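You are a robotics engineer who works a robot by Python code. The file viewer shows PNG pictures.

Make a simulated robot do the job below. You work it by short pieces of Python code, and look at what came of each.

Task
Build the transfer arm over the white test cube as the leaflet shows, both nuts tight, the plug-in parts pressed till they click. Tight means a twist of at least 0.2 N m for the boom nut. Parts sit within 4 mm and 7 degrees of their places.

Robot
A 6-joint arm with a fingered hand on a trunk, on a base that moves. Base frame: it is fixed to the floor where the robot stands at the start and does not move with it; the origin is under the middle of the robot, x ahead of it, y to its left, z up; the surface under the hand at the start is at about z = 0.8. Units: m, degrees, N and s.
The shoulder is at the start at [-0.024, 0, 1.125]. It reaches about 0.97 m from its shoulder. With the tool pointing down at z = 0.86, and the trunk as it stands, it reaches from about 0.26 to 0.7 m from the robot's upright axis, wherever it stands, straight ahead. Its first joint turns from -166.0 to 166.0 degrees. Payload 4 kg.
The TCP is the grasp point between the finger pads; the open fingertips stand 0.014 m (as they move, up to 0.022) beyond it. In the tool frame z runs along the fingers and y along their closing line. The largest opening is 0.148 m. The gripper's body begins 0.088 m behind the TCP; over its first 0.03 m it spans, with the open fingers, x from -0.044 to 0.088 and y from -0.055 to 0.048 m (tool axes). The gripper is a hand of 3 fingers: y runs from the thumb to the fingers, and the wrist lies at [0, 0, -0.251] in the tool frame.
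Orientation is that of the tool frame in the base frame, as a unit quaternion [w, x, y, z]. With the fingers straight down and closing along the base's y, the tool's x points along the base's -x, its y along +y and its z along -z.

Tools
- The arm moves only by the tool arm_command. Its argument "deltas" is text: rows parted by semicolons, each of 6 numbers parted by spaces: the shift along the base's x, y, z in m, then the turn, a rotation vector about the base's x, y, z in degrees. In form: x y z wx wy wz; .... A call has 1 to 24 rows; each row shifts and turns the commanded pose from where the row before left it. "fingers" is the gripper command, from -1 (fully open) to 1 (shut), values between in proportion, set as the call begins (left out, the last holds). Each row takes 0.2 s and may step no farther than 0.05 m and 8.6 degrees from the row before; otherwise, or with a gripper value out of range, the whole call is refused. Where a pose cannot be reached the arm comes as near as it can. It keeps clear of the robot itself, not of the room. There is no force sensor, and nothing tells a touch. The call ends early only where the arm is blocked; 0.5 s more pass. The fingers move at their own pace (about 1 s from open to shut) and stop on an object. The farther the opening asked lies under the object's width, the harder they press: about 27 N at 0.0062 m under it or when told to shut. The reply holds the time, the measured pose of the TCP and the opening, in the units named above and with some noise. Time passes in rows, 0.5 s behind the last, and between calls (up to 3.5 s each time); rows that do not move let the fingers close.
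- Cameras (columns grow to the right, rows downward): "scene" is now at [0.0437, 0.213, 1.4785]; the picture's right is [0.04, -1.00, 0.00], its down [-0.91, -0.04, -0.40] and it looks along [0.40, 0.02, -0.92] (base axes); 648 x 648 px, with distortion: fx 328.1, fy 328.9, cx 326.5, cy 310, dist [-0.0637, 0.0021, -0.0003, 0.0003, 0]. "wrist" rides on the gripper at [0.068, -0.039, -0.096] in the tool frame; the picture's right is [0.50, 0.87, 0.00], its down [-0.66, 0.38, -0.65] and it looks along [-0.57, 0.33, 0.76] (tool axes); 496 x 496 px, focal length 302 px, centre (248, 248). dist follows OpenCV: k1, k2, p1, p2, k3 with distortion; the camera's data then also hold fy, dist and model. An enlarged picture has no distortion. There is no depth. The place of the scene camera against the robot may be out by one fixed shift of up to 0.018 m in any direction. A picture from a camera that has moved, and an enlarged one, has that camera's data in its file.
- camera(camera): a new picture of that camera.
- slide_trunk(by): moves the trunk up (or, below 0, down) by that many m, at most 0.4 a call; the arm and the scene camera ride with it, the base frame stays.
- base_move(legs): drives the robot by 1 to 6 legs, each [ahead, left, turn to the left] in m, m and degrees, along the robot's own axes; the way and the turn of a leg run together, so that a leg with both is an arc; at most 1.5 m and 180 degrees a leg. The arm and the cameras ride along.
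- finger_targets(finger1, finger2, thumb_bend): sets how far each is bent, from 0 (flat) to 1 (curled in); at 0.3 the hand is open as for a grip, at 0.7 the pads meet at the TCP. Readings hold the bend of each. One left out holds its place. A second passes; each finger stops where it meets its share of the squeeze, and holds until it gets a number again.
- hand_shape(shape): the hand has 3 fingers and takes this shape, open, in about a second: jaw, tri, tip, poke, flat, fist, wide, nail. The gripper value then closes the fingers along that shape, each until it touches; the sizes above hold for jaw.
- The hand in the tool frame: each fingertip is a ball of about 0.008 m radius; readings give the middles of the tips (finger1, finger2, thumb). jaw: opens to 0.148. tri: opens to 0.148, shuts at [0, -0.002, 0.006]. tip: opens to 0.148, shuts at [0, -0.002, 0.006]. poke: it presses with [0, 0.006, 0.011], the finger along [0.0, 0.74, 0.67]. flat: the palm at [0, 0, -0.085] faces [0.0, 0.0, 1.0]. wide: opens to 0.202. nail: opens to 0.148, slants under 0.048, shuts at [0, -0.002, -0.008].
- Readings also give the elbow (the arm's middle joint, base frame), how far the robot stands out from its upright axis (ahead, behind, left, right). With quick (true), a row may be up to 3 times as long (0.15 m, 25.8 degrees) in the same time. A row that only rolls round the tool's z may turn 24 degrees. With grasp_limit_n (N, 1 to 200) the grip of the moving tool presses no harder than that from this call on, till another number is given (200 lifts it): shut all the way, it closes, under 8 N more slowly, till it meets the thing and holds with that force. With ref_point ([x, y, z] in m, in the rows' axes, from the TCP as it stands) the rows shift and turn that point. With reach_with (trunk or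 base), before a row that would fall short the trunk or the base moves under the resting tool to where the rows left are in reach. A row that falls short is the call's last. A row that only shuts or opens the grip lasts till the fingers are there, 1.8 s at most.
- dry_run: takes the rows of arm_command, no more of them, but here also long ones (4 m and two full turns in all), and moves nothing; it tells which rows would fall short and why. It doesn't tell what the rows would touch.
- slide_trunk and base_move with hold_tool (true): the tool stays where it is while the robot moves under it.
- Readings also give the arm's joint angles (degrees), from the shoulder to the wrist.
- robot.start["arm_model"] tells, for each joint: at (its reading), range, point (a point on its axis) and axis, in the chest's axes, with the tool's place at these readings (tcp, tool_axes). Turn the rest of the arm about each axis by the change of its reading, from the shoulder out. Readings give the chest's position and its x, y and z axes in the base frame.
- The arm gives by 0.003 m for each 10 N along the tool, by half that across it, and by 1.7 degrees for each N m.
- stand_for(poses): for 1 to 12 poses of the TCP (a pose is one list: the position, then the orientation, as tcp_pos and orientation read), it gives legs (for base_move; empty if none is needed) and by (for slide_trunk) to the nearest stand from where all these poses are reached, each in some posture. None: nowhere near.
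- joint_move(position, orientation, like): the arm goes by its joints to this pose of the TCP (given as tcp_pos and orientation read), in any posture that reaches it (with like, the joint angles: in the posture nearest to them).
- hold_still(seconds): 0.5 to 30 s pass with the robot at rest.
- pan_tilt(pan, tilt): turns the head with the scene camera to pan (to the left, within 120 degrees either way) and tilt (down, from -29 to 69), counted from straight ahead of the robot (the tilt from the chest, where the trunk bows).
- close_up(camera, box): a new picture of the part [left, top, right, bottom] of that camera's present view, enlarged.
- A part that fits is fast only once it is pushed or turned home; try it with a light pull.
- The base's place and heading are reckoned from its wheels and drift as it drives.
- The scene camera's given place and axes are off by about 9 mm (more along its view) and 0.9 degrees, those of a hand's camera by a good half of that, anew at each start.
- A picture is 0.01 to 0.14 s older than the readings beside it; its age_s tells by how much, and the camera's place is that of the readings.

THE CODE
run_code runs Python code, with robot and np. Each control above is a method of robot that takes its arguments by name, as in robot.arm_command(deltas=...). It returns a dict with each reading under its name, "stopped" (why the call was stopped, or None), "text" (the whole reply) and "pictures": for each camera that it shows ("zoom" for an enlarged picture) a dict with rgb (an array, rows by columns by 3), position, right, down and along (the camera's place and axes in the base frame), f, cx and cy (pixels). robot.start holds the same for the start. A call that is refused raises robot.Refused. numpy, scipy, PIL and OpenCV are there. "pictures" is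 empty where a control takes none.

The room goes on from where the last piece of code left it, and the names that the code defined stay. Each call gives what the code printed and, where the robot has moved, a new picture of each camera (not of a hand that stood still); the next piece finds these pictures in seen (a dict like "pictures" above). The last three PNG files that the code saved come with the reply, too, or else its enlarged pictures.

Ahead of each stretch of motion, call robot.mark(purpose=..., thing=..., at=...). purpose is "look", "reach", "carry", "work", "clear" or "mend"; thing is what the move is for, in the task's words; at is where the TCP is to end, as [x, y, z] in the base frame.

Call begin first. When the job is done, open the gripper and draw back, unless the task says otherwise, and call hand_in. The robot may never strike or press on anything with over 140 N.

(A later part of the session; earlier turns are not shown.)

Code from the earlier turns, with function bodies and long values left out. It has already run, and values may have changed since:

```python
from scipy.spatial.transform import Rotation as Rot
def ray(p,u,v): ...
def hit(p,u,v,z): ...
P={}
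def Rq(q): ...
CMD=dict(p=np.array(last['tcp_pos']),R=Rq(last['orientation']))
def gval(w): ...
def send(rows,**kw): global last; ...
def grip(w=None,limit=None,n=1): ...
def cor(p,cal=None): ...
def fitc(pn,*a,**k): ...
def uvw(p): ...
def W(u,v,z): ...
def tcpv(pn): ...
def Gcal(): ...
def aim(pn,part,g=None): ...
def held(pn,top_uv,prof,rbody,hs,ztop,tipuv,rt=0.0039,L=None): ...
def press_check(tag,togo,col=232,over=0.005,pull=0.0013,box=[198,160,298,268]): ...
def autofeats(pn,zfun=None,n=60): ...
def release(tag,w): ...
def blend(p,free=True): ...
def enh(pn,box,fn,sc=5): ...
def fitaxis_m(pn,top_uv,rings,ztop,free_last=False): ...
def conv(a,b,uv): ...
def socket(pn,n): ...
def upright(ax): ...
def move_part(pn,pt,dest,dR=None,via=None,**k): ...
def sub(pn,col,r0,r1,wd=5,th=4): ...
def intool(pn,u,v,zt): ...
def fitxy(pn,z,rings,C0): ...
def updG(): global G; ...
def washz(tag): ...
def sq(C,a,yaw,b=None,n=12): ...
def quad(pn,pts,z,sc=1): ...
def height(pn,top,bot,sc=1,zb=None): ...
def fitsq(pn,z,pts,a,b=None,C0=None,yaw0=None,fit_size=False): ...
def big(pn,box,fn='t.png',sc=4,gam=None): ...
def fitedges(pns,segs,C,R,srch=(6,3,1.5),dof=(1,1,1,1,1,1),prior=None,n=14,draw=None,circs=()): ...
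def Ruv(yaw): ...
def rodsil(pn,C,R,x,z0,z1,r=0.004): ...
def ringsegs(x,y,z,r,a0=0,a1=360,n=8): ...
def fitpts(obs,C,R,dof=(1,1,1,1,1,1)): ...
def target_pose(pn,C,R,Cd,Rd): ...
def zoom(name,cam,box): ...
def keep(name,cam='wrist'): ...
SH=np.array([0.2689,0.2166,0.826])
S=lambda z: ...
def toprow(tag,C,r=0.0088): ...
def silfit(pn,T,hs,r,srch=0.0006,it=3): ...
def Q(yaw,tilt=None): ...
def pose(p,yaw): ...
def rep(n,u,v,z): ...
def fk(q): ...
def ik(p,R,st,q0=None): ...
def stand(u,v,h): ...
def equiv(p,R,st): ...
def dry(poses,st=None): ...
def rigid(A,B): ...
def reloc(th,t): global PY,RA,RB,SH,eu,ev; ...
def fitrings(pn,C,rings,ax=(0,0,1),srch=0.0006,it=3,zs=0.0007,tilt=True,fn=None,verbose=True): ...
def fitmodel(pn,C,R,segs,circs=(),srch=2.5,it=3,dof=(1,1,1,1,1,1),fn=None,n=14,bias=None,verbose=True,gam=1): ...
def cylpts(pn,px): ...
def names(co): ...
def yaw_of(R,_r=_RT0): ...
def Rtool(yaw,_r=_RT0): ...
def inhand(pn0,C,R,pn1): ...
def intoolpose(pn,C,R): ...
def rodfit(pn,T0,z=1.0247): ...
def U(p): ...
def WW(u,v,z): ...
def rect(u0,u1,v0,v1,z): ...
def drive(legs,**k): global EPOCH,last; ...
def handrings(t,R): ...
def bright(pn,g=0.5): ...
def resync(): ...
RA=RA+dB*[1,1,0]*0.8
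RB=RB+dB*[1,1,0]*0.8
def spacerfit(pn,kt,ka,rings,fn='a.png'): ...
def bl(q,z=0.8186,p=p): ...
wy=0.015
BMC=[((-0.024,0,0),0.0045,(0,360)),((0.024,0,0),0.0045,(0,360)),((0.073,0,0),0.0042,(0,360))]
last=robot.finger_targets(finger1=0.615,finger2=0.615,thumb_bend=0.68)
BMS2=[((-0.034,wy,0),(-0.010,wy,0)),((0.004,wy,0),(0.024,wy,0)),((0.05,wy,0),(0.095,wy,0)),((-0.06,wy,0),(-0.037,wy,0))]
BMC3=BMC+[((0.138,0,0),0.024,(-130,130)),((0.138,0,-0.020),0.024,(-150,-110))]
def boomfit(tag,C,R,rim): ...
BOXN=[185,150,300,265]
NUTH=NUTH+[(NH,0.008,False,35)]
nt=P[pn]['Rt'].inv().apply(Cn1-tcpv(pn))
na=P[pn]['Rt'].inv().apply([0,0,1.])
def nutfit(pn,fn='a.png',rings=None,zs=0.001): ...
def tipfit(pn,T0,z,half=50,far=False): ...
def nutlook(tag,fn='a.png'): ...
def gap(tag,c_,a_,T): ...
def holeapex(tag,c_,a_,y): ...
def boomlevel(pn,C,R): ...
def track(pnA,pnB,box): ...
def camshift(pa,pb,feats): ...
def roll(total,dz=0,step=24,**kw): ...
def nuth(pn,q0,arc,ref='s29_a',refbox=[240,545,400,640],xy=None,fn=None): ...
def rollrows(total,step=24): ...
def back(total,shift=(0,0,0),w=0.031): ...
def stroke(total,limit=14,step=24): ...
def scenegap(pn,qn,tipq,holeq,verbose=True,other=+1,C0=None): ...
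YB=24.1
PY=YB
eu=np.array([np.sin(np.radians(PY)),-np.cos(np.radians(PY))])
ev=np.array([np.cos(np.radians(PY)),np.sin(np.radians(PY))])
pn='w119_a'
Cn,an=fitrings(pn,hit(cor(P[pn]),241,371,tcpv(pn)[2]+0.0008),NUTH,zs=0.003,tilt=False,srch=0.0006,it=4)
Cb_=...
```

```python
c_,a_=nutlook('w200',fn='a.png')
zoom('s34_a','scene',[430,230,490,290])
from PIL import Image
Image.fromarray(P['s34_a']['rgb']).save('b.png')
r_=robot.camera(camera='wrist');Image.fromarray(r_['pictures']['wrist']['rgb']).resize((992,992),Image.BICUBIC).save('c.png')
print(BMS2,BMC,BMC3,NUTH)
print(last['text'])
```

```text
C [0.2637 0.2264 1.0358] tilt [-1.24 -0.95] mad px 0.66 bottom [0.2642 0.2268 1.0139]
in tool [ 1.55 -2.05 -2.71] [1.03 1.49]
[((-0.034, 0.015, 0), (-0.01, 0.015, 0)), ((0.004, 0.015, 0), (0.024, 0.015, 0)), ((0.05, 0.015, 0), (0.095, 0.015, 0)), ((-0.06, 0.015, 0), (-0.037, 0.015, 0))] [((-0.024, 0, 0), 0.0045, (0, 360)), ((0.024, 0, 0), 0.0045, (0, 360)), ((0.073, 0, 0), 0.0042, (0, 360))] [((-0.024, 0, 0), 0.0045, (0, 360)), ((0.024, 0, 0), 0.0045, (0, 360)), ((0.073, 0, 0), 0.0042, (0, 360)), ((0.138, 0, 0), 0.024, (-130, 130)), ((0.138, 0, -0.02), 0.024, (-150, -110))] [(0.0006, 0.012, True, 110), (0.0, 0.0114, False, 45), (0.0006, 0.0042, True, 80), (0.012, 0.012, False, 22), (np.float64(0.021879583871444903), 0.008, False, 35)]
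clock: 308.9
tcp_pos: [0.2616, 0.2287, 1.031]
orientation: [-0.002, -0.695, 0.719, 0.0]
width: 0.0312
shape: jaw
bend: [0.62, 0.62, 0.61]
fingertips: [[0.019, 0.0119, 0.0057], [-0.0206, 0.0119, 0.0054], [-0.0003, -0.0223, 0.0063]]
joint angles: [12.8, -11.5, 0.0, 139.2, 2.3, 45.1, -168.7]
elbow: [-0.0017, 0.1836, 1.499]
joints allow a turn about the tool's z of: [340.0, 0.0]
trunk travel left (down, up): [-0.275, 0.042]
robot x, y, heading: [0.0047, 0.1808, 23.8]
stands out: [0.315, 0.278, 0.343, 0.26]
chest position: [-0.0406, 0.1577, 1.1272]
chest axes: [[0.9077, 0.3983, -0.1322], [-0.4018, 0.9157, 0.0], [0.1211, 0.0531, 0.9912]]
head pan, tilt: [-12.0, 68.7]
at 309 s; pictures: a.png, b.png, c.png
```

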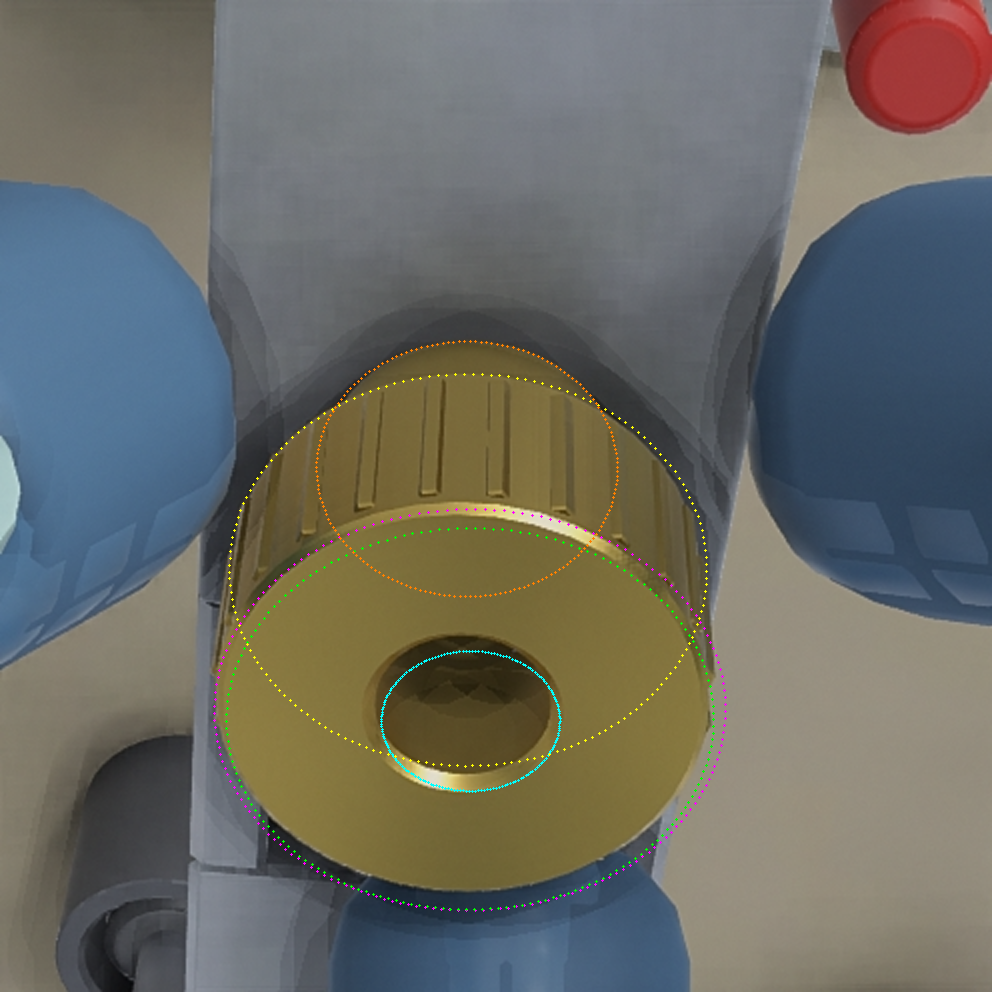

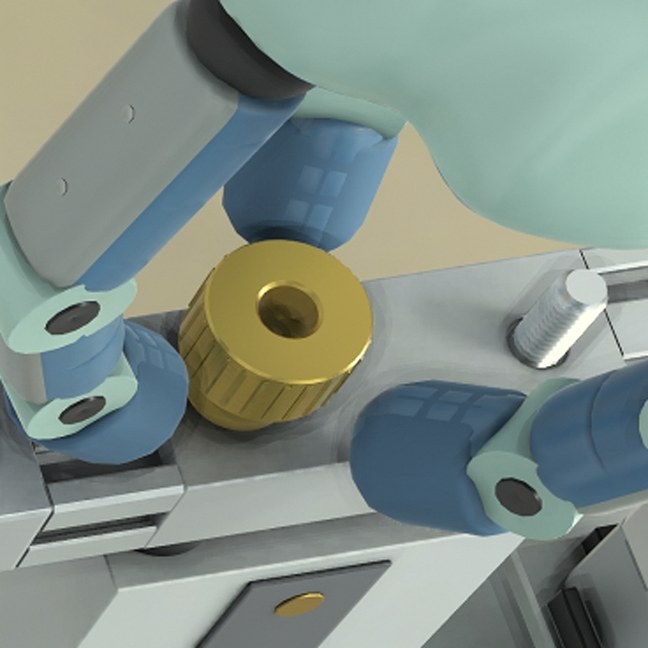

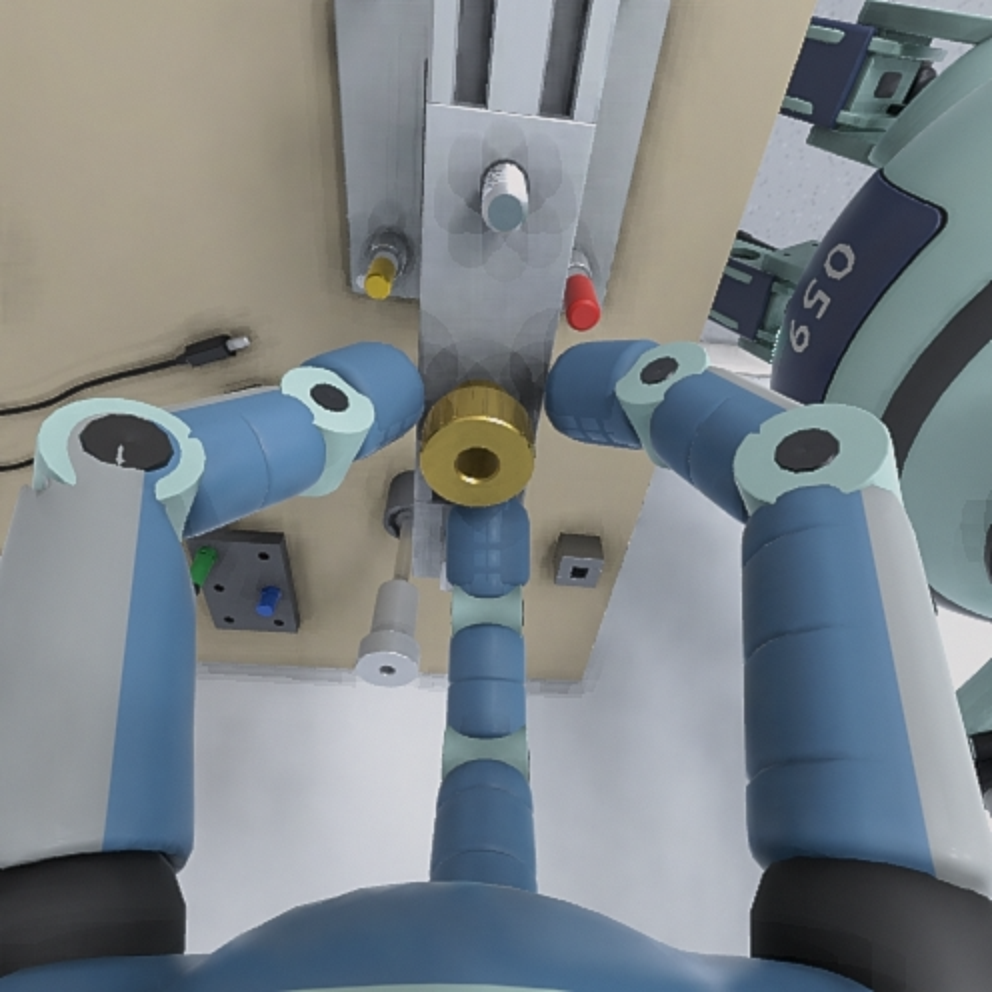

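```python
pn='w200_a';Rt=P[pn]['Rt']
p=cor(P[pn])
print(p['rgb'].shape, nt, na)
best=None
for z0 in [1.031,1.032,1.033,1.034]:
    sc=p['rgb'].shape[0]/992
    C0=hit(p,464*sc,702*sc,z0)
    c_,a_=fitrings(pn,C0,NUTH,zs=0.003,srch=0.0008,it=4,fn='a.png')
zoom('w200_c','wrist',[190,0,320,200])
Image.fromarray(P['w200_c']['rgb']).save('b.png')
print(SH,YB,RB,RA)
```

```text
(496, 496, 3) [-0.0004 -0.0001  0.0004] [ 0.0054  0.0022 -1.    ]
C [0.2633 0.2283 1.0322] tilt [ 0.5  -0.98] mad px 0.3 bottom [0.2631 0.2286 1.0104]
C [0.2648 0.2251 1.0362] tilt [-0.2  -0.24] mad px 1.51 bottom [0.2649 0.2252 1.0144]
C [0.2646 0.2254 1.0358] tilt [ 0.62 -0.49] mad px 1.23 bottom [0.2644 0.2256 1.0139]
C [0.2647 0.2253 1.0359] tilt [-0.22 -0.52] mad px 1.38 bottom [0.2648 0.2255 1.014 ]
[0.2717 0.2071 0.826 ] 24.1 [0.262  0.2278 1.025 ] [0.2822 0.183  1.025 ]
at 309 s; pictures: a.png, b.png
```

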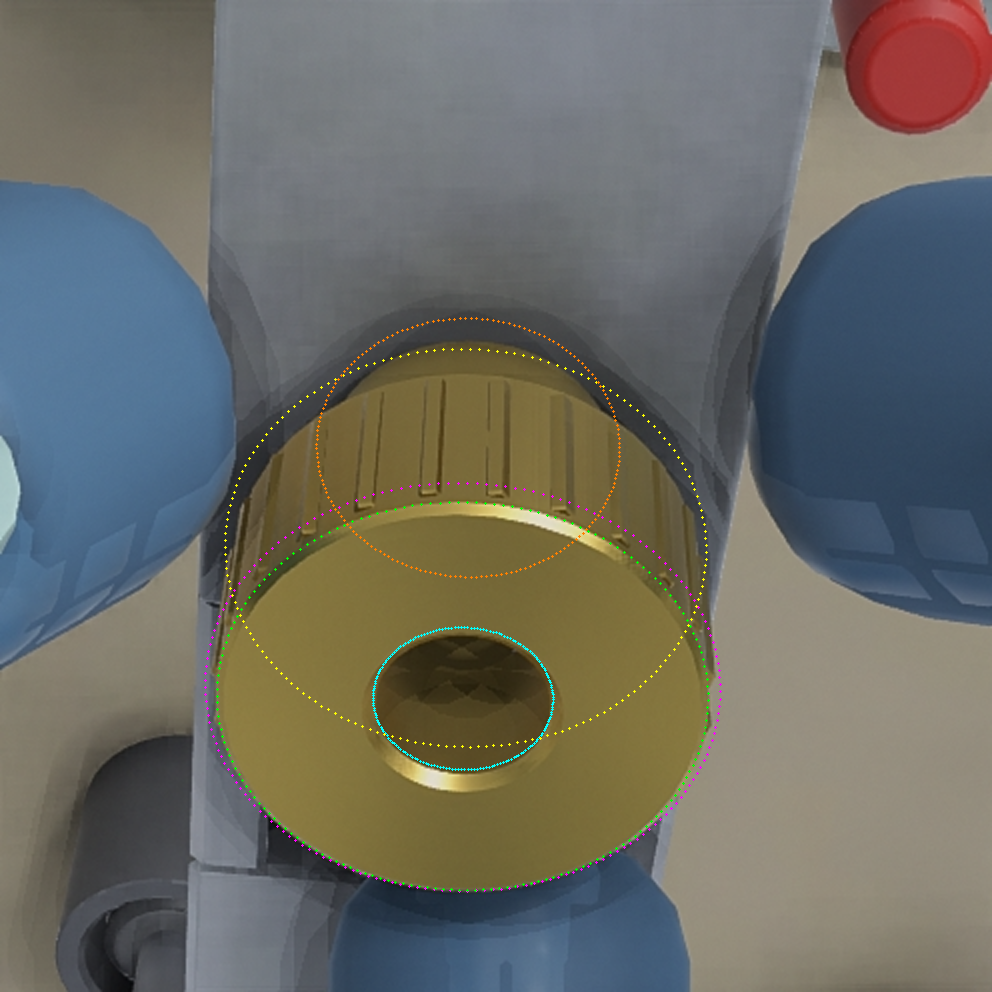

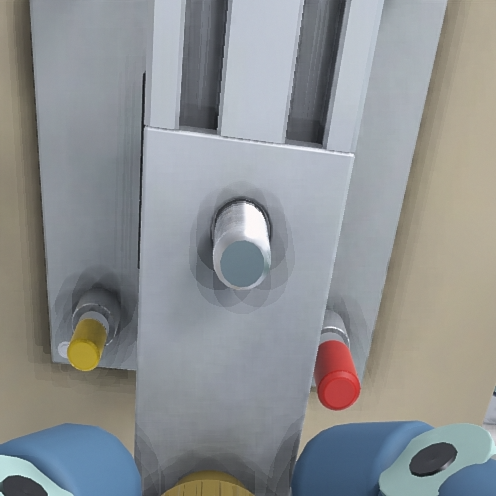

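```python
p=cor(P['w200_a']);c_,a_=fitrings('w200_a',hit(p,232,353,1.032),NUTH,zs=0.003,srch=0.0005,it=4,fn='a.png')
segs=[((-0.012,0.015,0),(0.04,0.015,0)),((-0.012,-0.015,0),(0.04,-0.015,0))]
circs=[((0.024,0,0),0.0047,(-80,80))]
p=cor(P['w200_c'])
for q in [(147,127),(353,153),(136,420),(307,415),(241,228)]:
    print(q,np.round(uvw(hit(p,*q,1.0087))*1e3,1))
for yy in [23,22,21]:
    C,R=fitmodel('w200_c',np.r_[SH[:2],1.0087],Rot.from_euler('z',yy-90,degrees=True),segs,circs,dof=(1,1,1,0,0,1),srch=8,it=5,fn='b.png')
```

```text
C [0.2633 0.2282 1.0323] tilt [ 0.52 -0.99] mad px 0.34 bottom [0.2631 0.2286 1.0104]
(147, 127) [  37.3   12.7 1008.7]
(353, 153) [  36.2  -16.3 1008.7]
(136, 420) [  -6.9   14.8 1008.7]
(307, 415) [  -3.9  -15.3 1008.7]
(241, 228) [  25.4   -1.3 1008.7]
w200_c C [0.2715 0.2072 1.0077] uv [-0.12 -0.14] yaw 21.69 tilt [0. 0.] res [-0.0, 0.0, 0.1]
w200_c C [0.2715 0.2072 1.0077] uv [-0.12 -0.13] yaw 21.69 tilt [0. 0.] res [-0.0, 0.0, 0.1]
w200_c C [0.2715 0.2072 1.0077] uv [-0.11 -0.14] yaw 21.69 tilt [0. 0.] res [-0.0, -0.0, 0.1]
at 309 s; pictures: a.png, b.png
```

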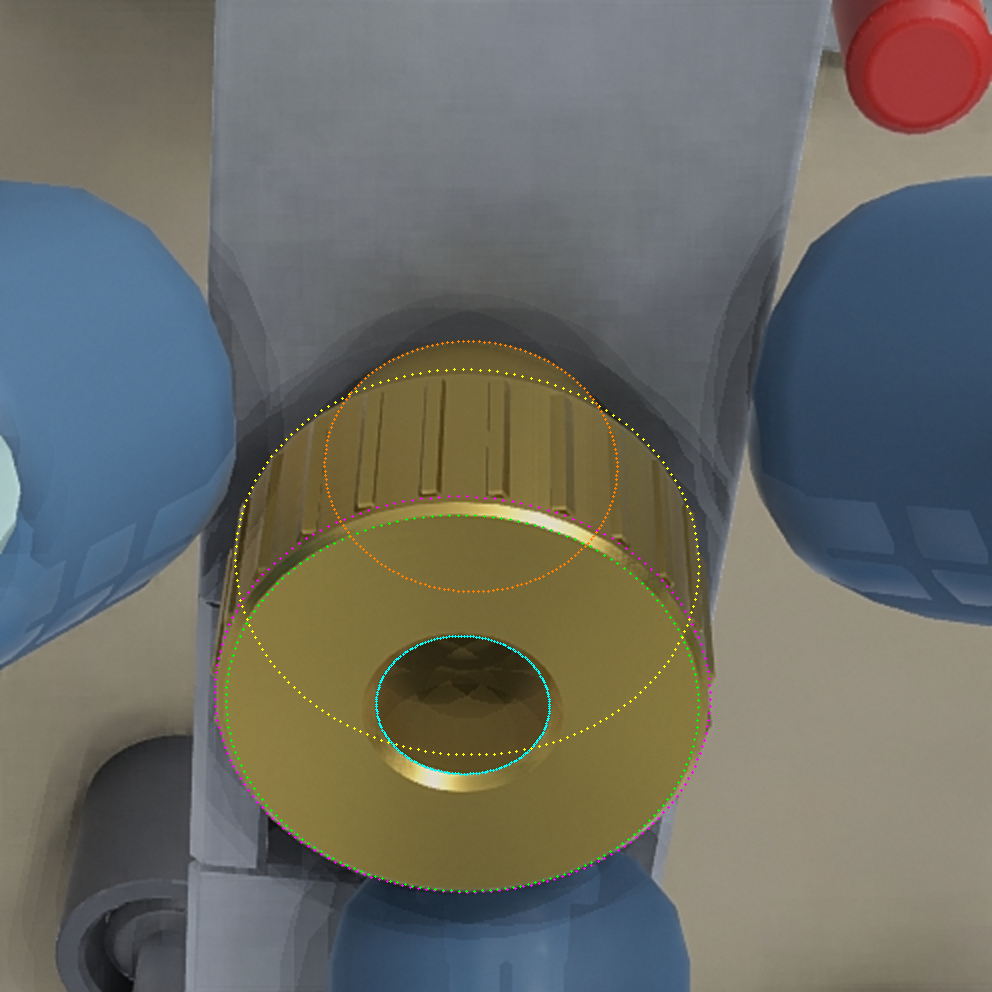

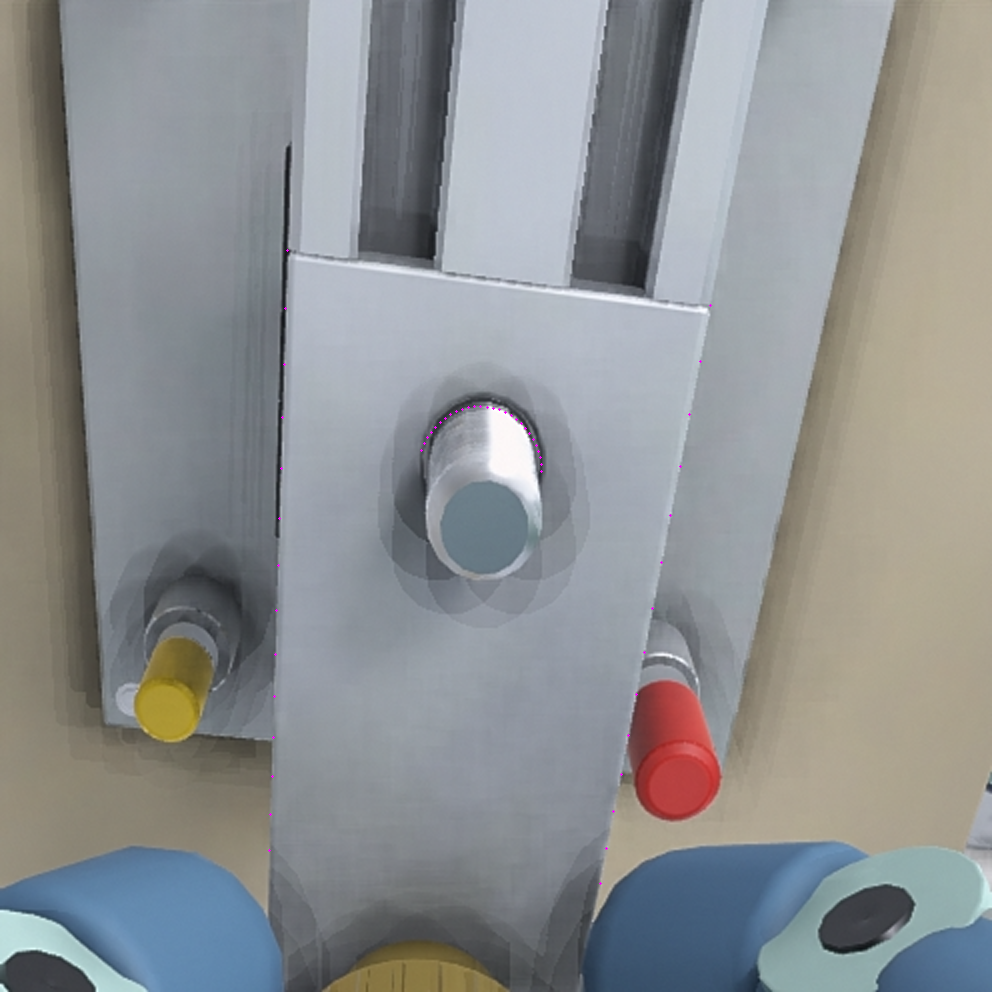

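```python
Rt=P['w200_a']['Rt'];print('nut-tcp',(c_-tcpv('w200_a'))*1e3)
robot.mark(purpose='work',thing='brass nut',at=[float(x) for x in CMD['p']])
stroke(334)
back(334)
zoom('w201_a','wrist',BOXN);zoom('w201_c','wrist',[190,0,320,200])
p=cor(P['w201_a']);c_,a_=fitrings('w201_a',hit(p,232,343,1.031),NUTH,zs=0.003,srch=0.0006,it=4,fn='a.png')
C,R=fitmodel('w201_c',np.r_[SH[:2],1.0087],Ruv(22),segs,circs,dof=(1,1,1,0,0,1),srch=8,it=5,fn='b.png')
print('gap',(c_[2]-0.0219-C[2])*1e3)
```

```text
nut-tcp [ 1.6021  0.2036 -0.8022]
tcp [0.2615 0.2287 1.0307] err mm [-0.3  0.9 -2.9] yaw 88.06 tilt [-0.16 -0.16] roterr [-0.16  0.16  0.06] w 0.0202 stopped None
tips [[0.0129, 0.0078, 0.005], [-0.0146, 0.0093, 0.006], [0.0, -0.0189, 0.0064]] bend [0.66, 0.65, 0.64]
tcp [0.2624 0.2278 1.032 ] err mm [ 0.6  0.  -1.6] yaw 113.99 tilt [ 0. -0.] roterr [-0.    0.   -0.01] w 0.0198 stopped None
165.3 [[0.0135, 0.0087, 0.0055], [-0.0138, 0.0085, 0.0071], [0.0004, -0.0179, 0.0057]] [0.66, 0.65, 0.64]
tcp [0.2625 0.2275 1.0323] err mm [ 0.7 -0.3 -1.3] yaw 88.22 tilt [-0.01 -0.32] roterr [-0.32  0.01  0.22] w 0.0311 stopped None
-168.6 [[0.0202, 0.0116, 0.0065], [-0.0193, 0.0119, 0.006], [0.0002, -0.0231, 0.0058]]
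C [0.263  0.2289 1.0292] tilt [-3.19  2.6 ] mad px 0.76 bottom [0.2643 0.2279 1.0074]
w201_c C [0.2714 0.2073 1.0085] uv [-0.33 -0.21] yaw 21.76 tilt [0. 0.] res [-0.0, -0.1, 0.0]
gap -1.2203732534010747
at 318 s; pictures: scene, wrist, a.png, b.png
```

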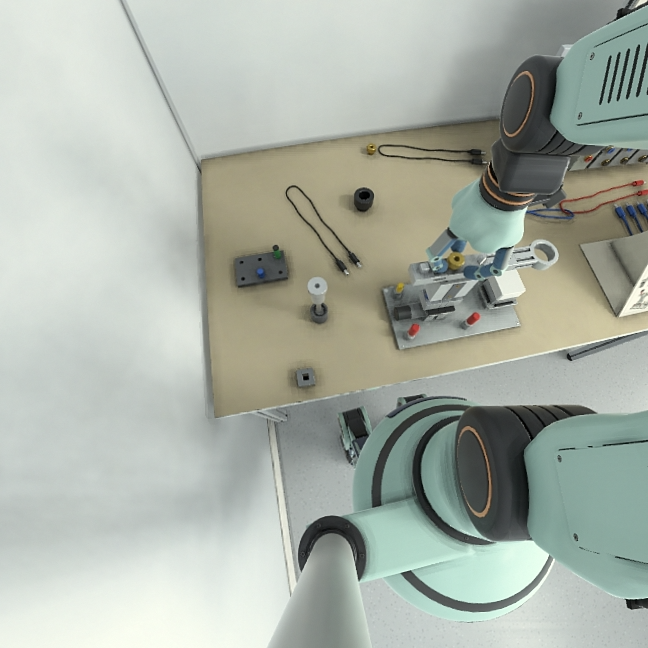

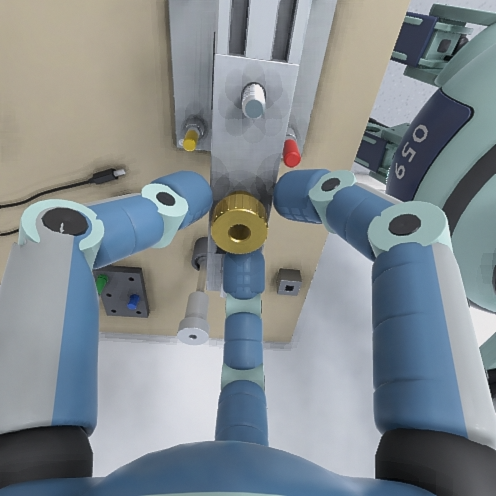

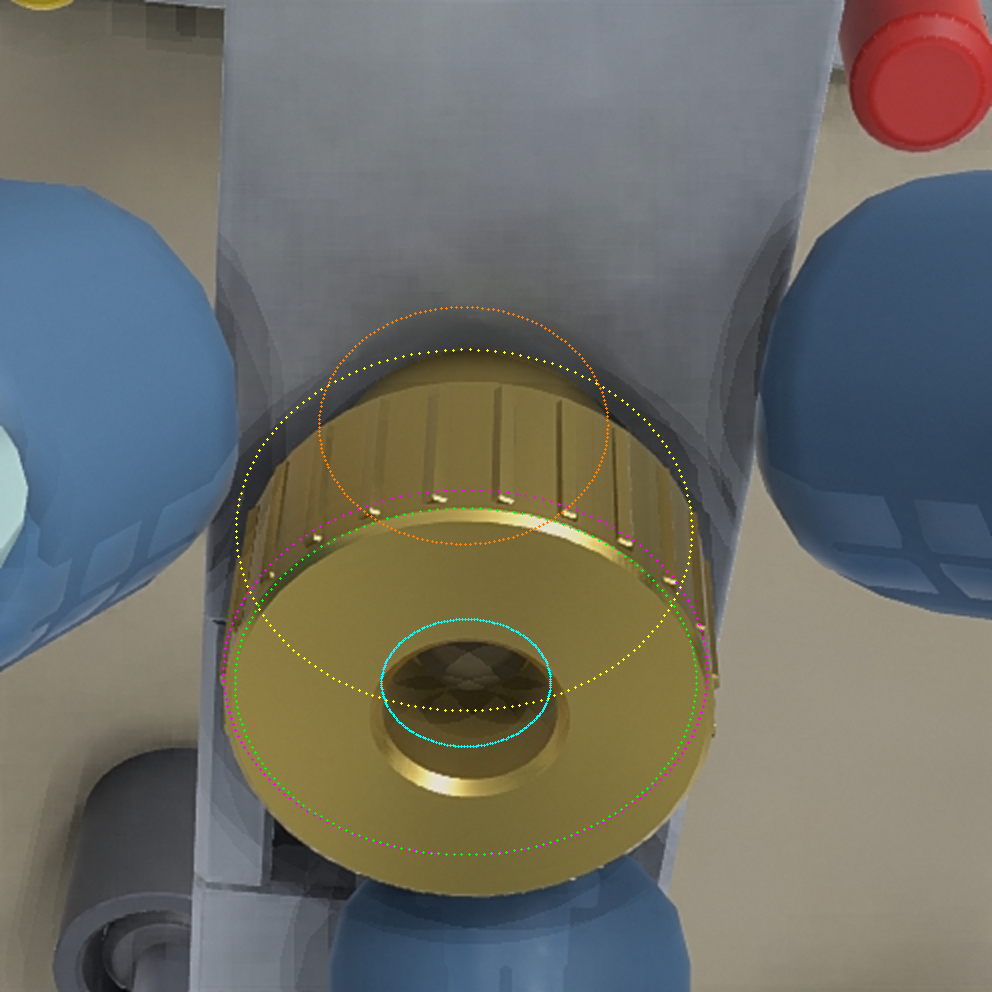

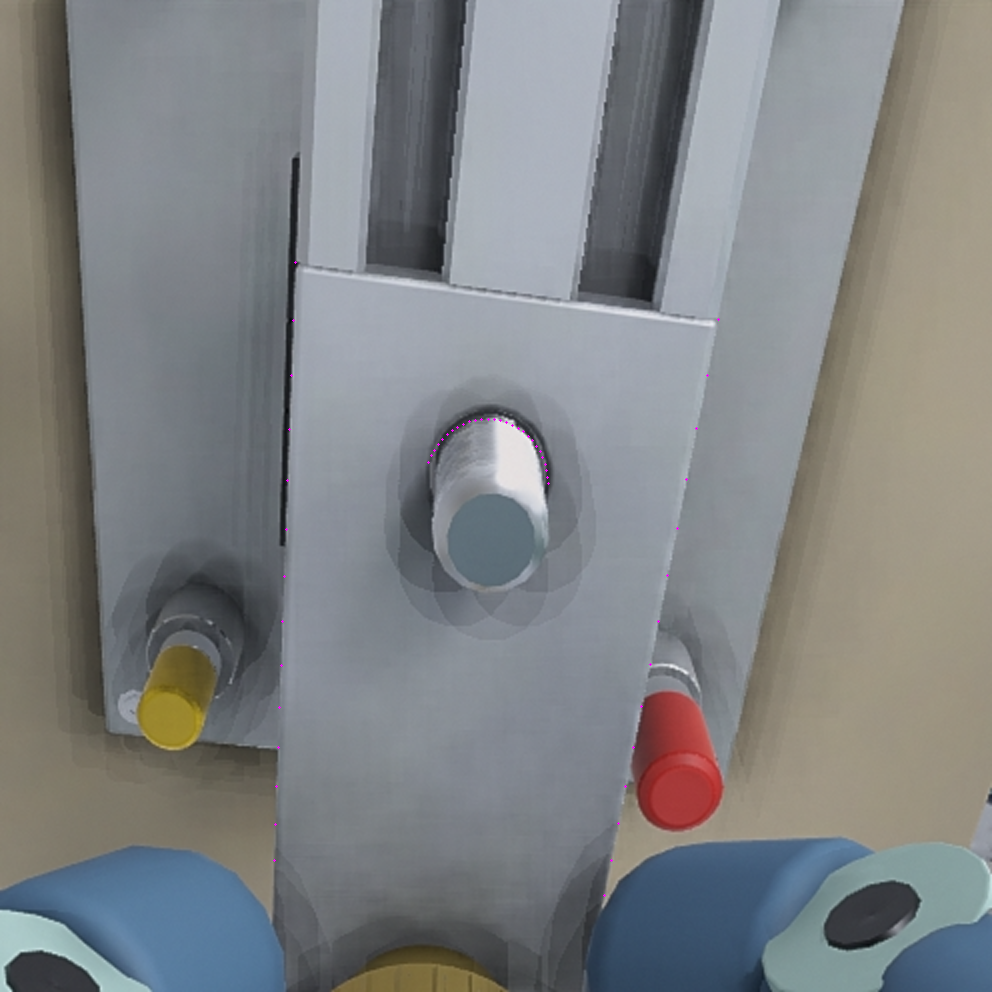

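```python
def gapw(tag,q=(235,355),z0=1.031,ref=+1):
    pa=cor(P[tag+'_a'])
    C,R=fitmodel(tag+'_c',np.r_[SH[:2],1.0087],Ruv(22),segs,circs,dof=(1,1,1,0,0,1),srch=8,it=5)
    c_,a_=fitrings(tag+'_a',hit(pa,*q,z0),NUTH,zs=0.003,srch=0.0005,it=4,fn='a.png')
    foot=c_-a_*0.0219
    # slide along the ray till the foot stands over the hole
    d=foot-pa['position'];e=R.apply([1,0,0]);H=C-0.024*e
    t=((H-pa['position'])@e)/(d@e);q_=pa['position']+d*t
    print(tag,'gap by size',round((foot[2]-C[2])*1e3,2),'gap by place',round((q_[2]-C[2])*1e3,2),'side',round(((q_-H)@R.apply([0,1,0]))*1e3,2))
gapw('w200',(232,353),1.032)
gapw('w201',(235,356),1.032)
zoom('s35_a','scene',[430,230,490,290]);Image.fromarray(P['s35_a']['rgb']).save('b.png')
print(nuth('s34_a',(291.8,308.6),(200,400)) if False else '')
```

```text
w200_c C [0.2715 0.2072 1.0077] uv [-0.12 -0.13] yaw 21.69 tilt [0. 0.] res [-0.0, 0.0, 0.1]
C [0.2633 0.2282 1.0323] tilt [ 0.52 -0.99] mad px 0.34 bottom [0.2631 0.2286 1.0104]
w200 gap by size 2.65 gap by place 1.21 side 0.03
w201_c C [0.2714 0.2073 1.0085] uv [-0.33 -0.21] yaw 21.76 tilt [0. 0.] res [-0.0, -0.1, 0.0]
C [0.2631 0.2284 1.0319] tilt [ 0.44 -0.94] mad px 0.33 bottom [0.2629 0.2287 1.0101]
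w201 gap by size 1.55 gap by place 0.05 side 0.0
at 318 s; pictures: a.png, b.png
```

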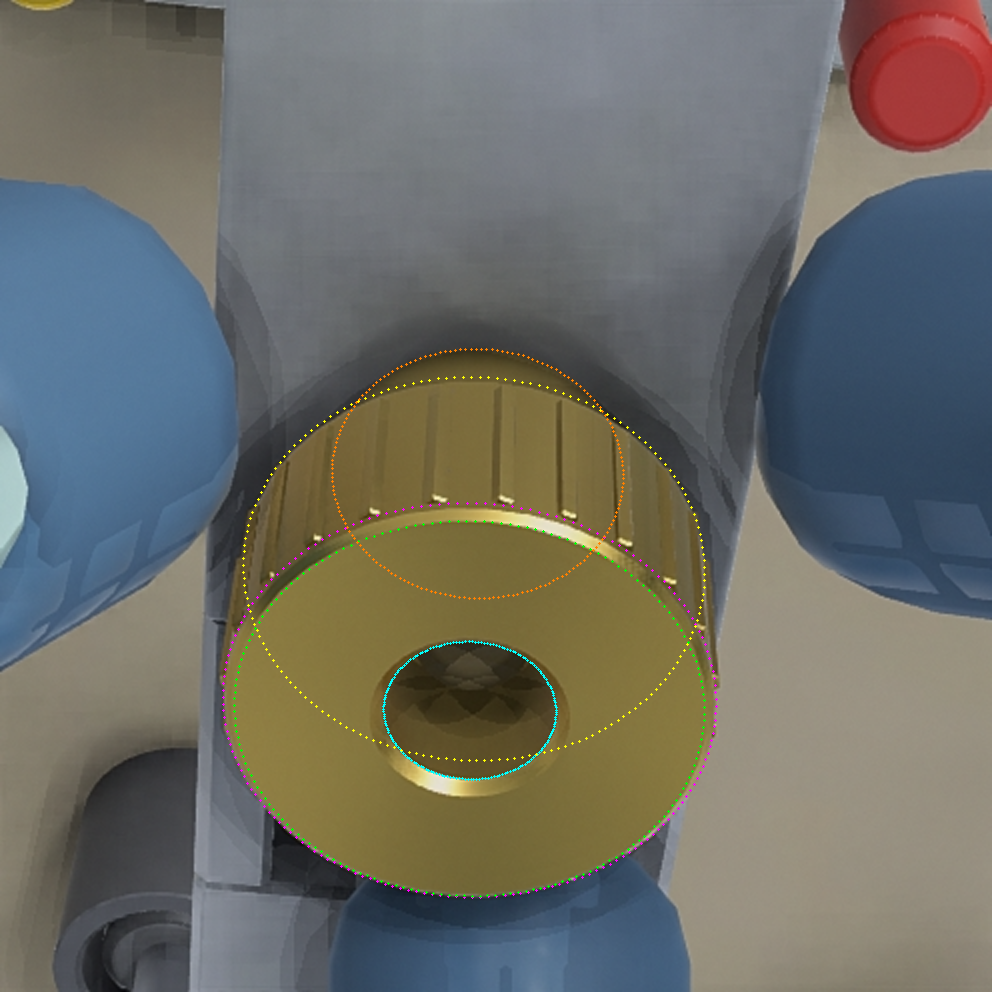

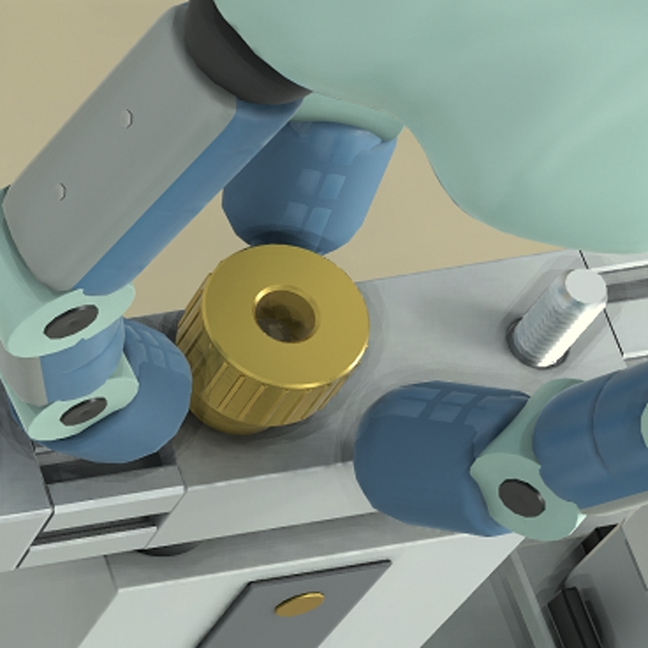

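```python
grip(limit=20)
zoom('w202_a','wrist',BOXN)
roll(-110,step=20)
zoom('w203_a','wrist',BOXN)
def side(*pns,fn='a.png',crop=None,sc=1):
    ims=[P[n]['rgb'] if crop is None else P[n]['rgb'][crop[1]:crop[3],crop[0]:crop[2]] for n in pns]
    im=Image.fromarray(np.hstack(ims));im.resize((int(im.width*sc),int(im.height*sc)),Image.BICUBIC).save(fn)
side('w202_a','w203_a',sc=1.5)
```

```text
tcp [0.2624 0.2273 1.0323] err mm [ 0.6 -0.5 -1.3] yaw 88.05 tilt [ 0.16 -0.33] roterr [-0.33 -0.16  0.06] w 0.0203 stopped None
tips [[0.0139, 0.0076, 0.0061], [-0.0167, 0.0093, 0.0055], [0.0002, -0.0178, 0.0064]] bend [0.65, 0.64, 0.65]
tcp [0.2625 0.2281 1.0317] err mm [ 0.7  0.3 -1.9] yaw -22.01 tilt [-0.04 -0.22] roterr [-0.22  0.04 -0.01] w 0.0186 stopped None
-58.3 [230.0, -110.0] [[0.0148, 0.0078, 0.005], [-0.0153, 0.0087, 0.0051], [-0.0003, -0.0166, 0.0061]]
at 321 s; pictures: scene, wrist, a.png
```

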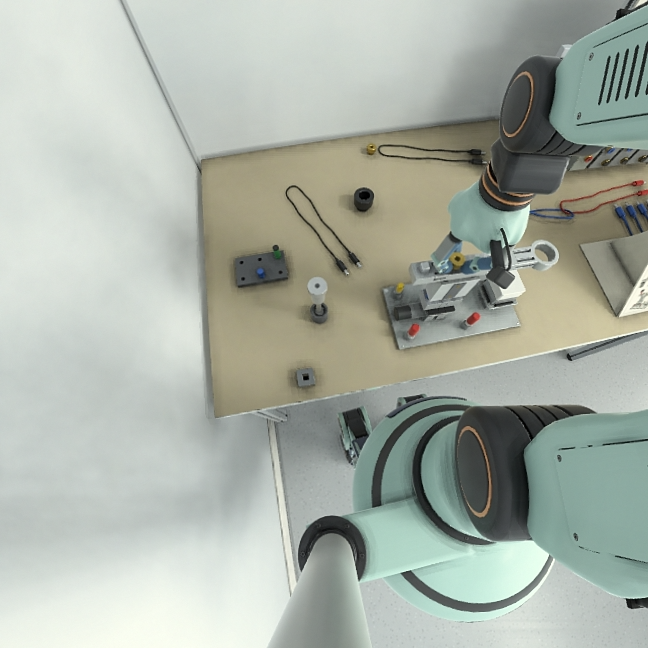

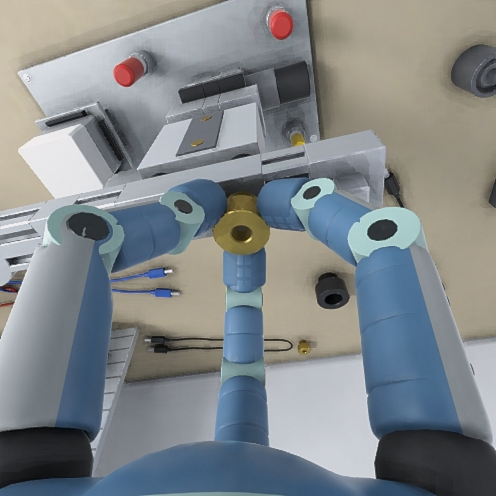

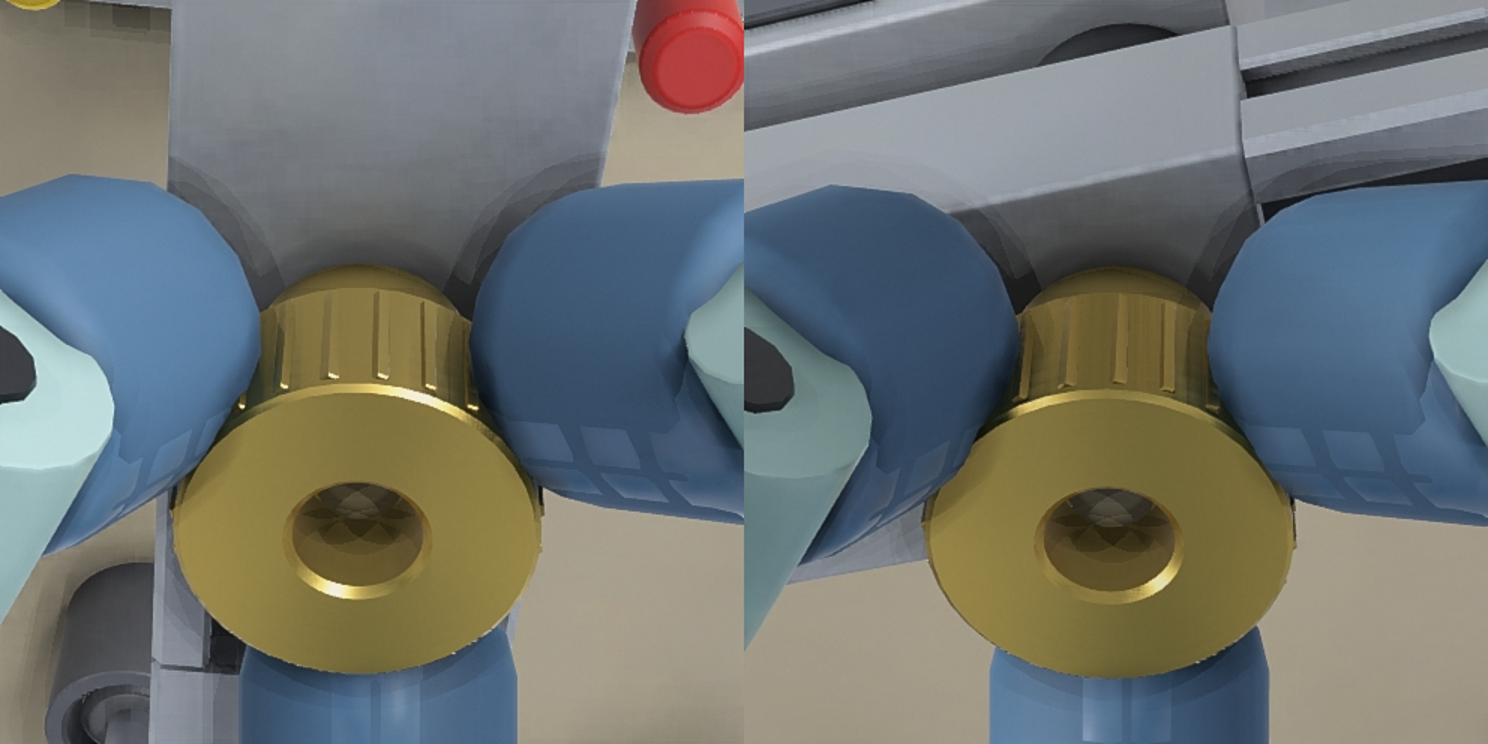

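```python
r=roll(-110,step=20)
zoom('w204_a','wrist',BOXN)
side('w203_a','w204_a',sc=1.5)
def lagz(n=6):
    o=[]
    for i in range(n):
        r_=robot.camera(camera='wrist');R=Rq(r_['orientation']);o.append(np.r_[np.degrees((R*CMD['R'].inv()).as_rotvec()),(np.array(r_['tcp_pos'])-CMD['p'])*1e3,r_['joint angles'][-1]])
    o=np.array(o);print('mean',np.round(o.mean(0),2),'sd',np.round(o.std(0),2),'clock',r_['clock']);return o.mean(0)
lagz()
```

```text
tcp [0.2634 0.2282 1.0307] err mm [ 1.6  0.4 -2.9] yaw -131.95 tilt [0. 0.] roterr [-0.   -0.    0.05] w 0.0185 stopped None
51.3 [120.0, -220.0] [[0.0139, 0.0022, 0.0036], [-0.012, 0.0132, 0.0052], [0.0001, -0.0156, 0.005]]
Traceback (most recent call last):
  File "code225", line 9, in <module>
    lagz()
    ~~~~^^
  File "code225", line 7, in lagz
    r_=robot.camera(camera='wrist');R=Rq(r_['orientation']);o.append(np.r_[np.degrees((R*CMD['R'].inv()).as_rotvec()),(np.array(r_['tcp_pos'])-CMD['p'])*1e3,r_['joint angles'][-1]])
                                         ~~^^^^^^^^^^^^^^^
KeyError: 'orientation'
at 323 s; pictures: scene, wrist, a.png
```

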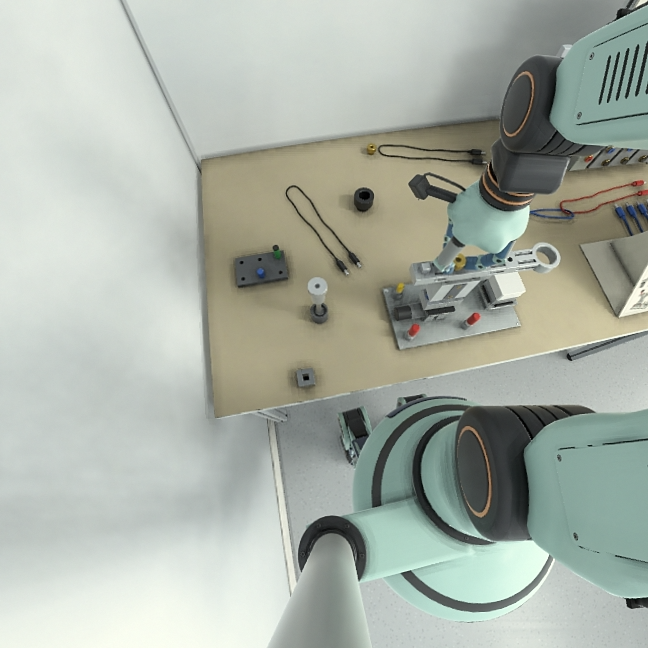

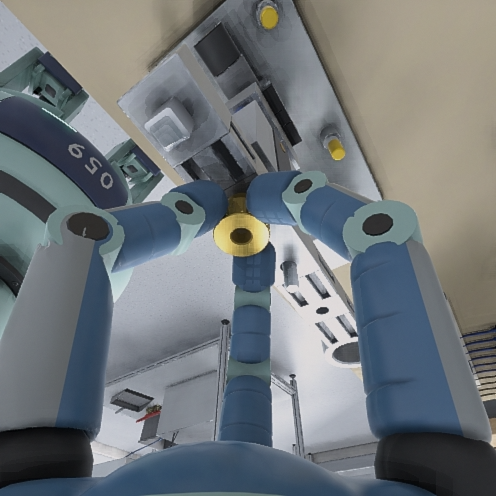

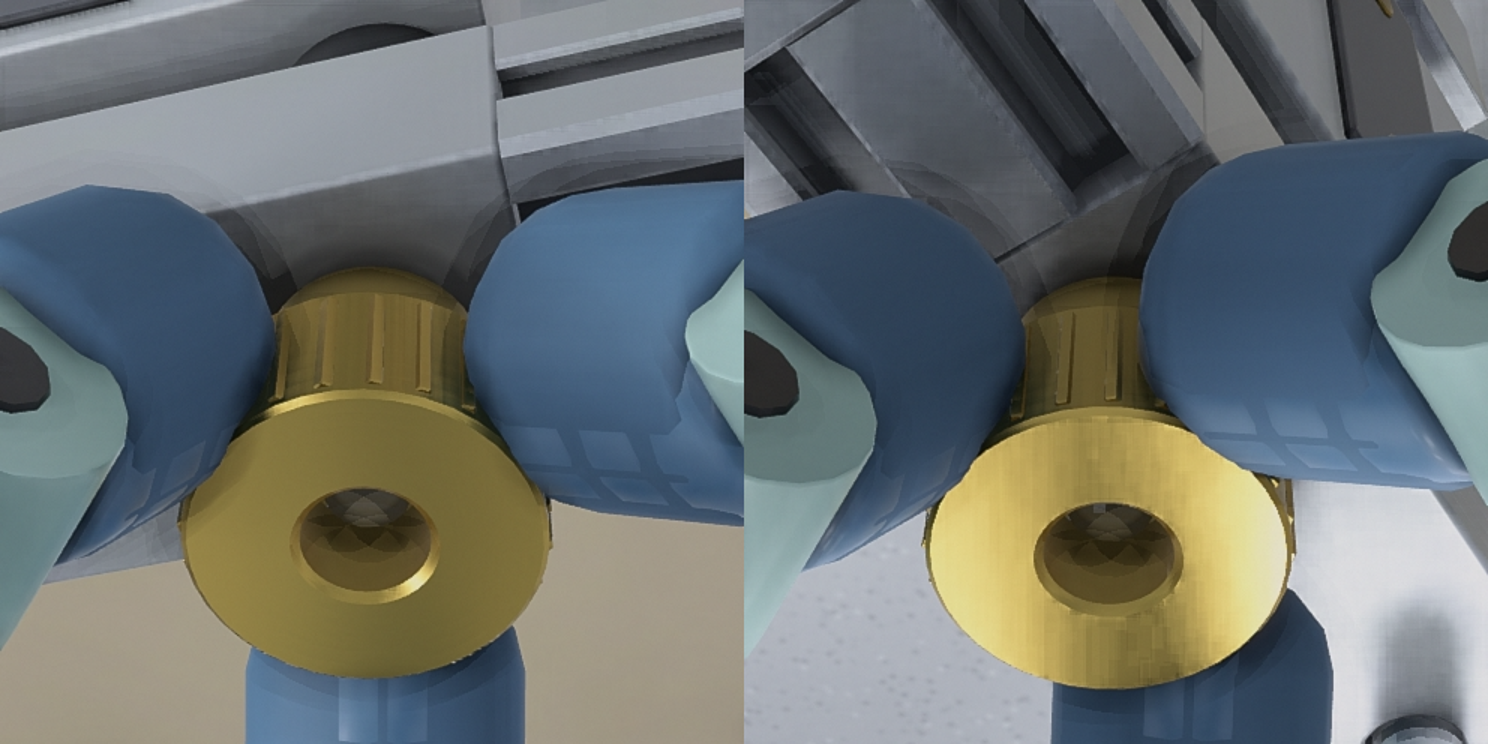

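```python
zoom('s36_a','scene',[380,220,570,410]);Image.fromarray(P['s36_a']['rgb']).resize((1100,1100),Image.BICUBIC).save('a.png')
zoom('s36_b','scene',[395,255,485,345]);Image.fromarray(P['s36_b']['rgb']).resize((1100,1100),Image.BICUBIC).save('b.png')
zoom('w204_b','wrist',[130,0,380,250]);Image.fromarray(P['w204_b']['rgb']).resize((1100,1100),Image.BICUBIC).save('c.png')
o=[]
for i in range(12):
    r_=robot.camera(camera='wrist');q=r_['pictures']['wrist'];o.append(np.r_[q['position'],np.degrees(np.arctan2(q['right'][1],q['right'][0]))])
print(r_.keys(),r_['text']);o=np.array(o);print(o.mean(0),o.std(0))
print([k for k in P if k.startswith('s2') or k.startswith('s3')])
```

```text
dict_keys(['stopped', 'text', 'taken', 'pictures']) taken
[  0.2784   0.3055   1.1276 -12.0223] [0. 0. 0. 0.]
['s2', 's2_a', 's2_b', 's2_c', 's2_d', 's2_e', 's3', 's3_a', 's3_b', 's20', 's21', 's21_a', 's21_b', 's22_a', 's23', 's23_a', 's24', 's24_a', 's25_a', 's25_b', 's26_b', 's27_b', 's28_a', 's29_a', 's30_a', 's29_t', 's31_a', 's32_a', 's33_a', 's34_a', 's35_a', 's36_a', 's36_b']
at 323 s; pictures: a.png, b.png, c.png
```

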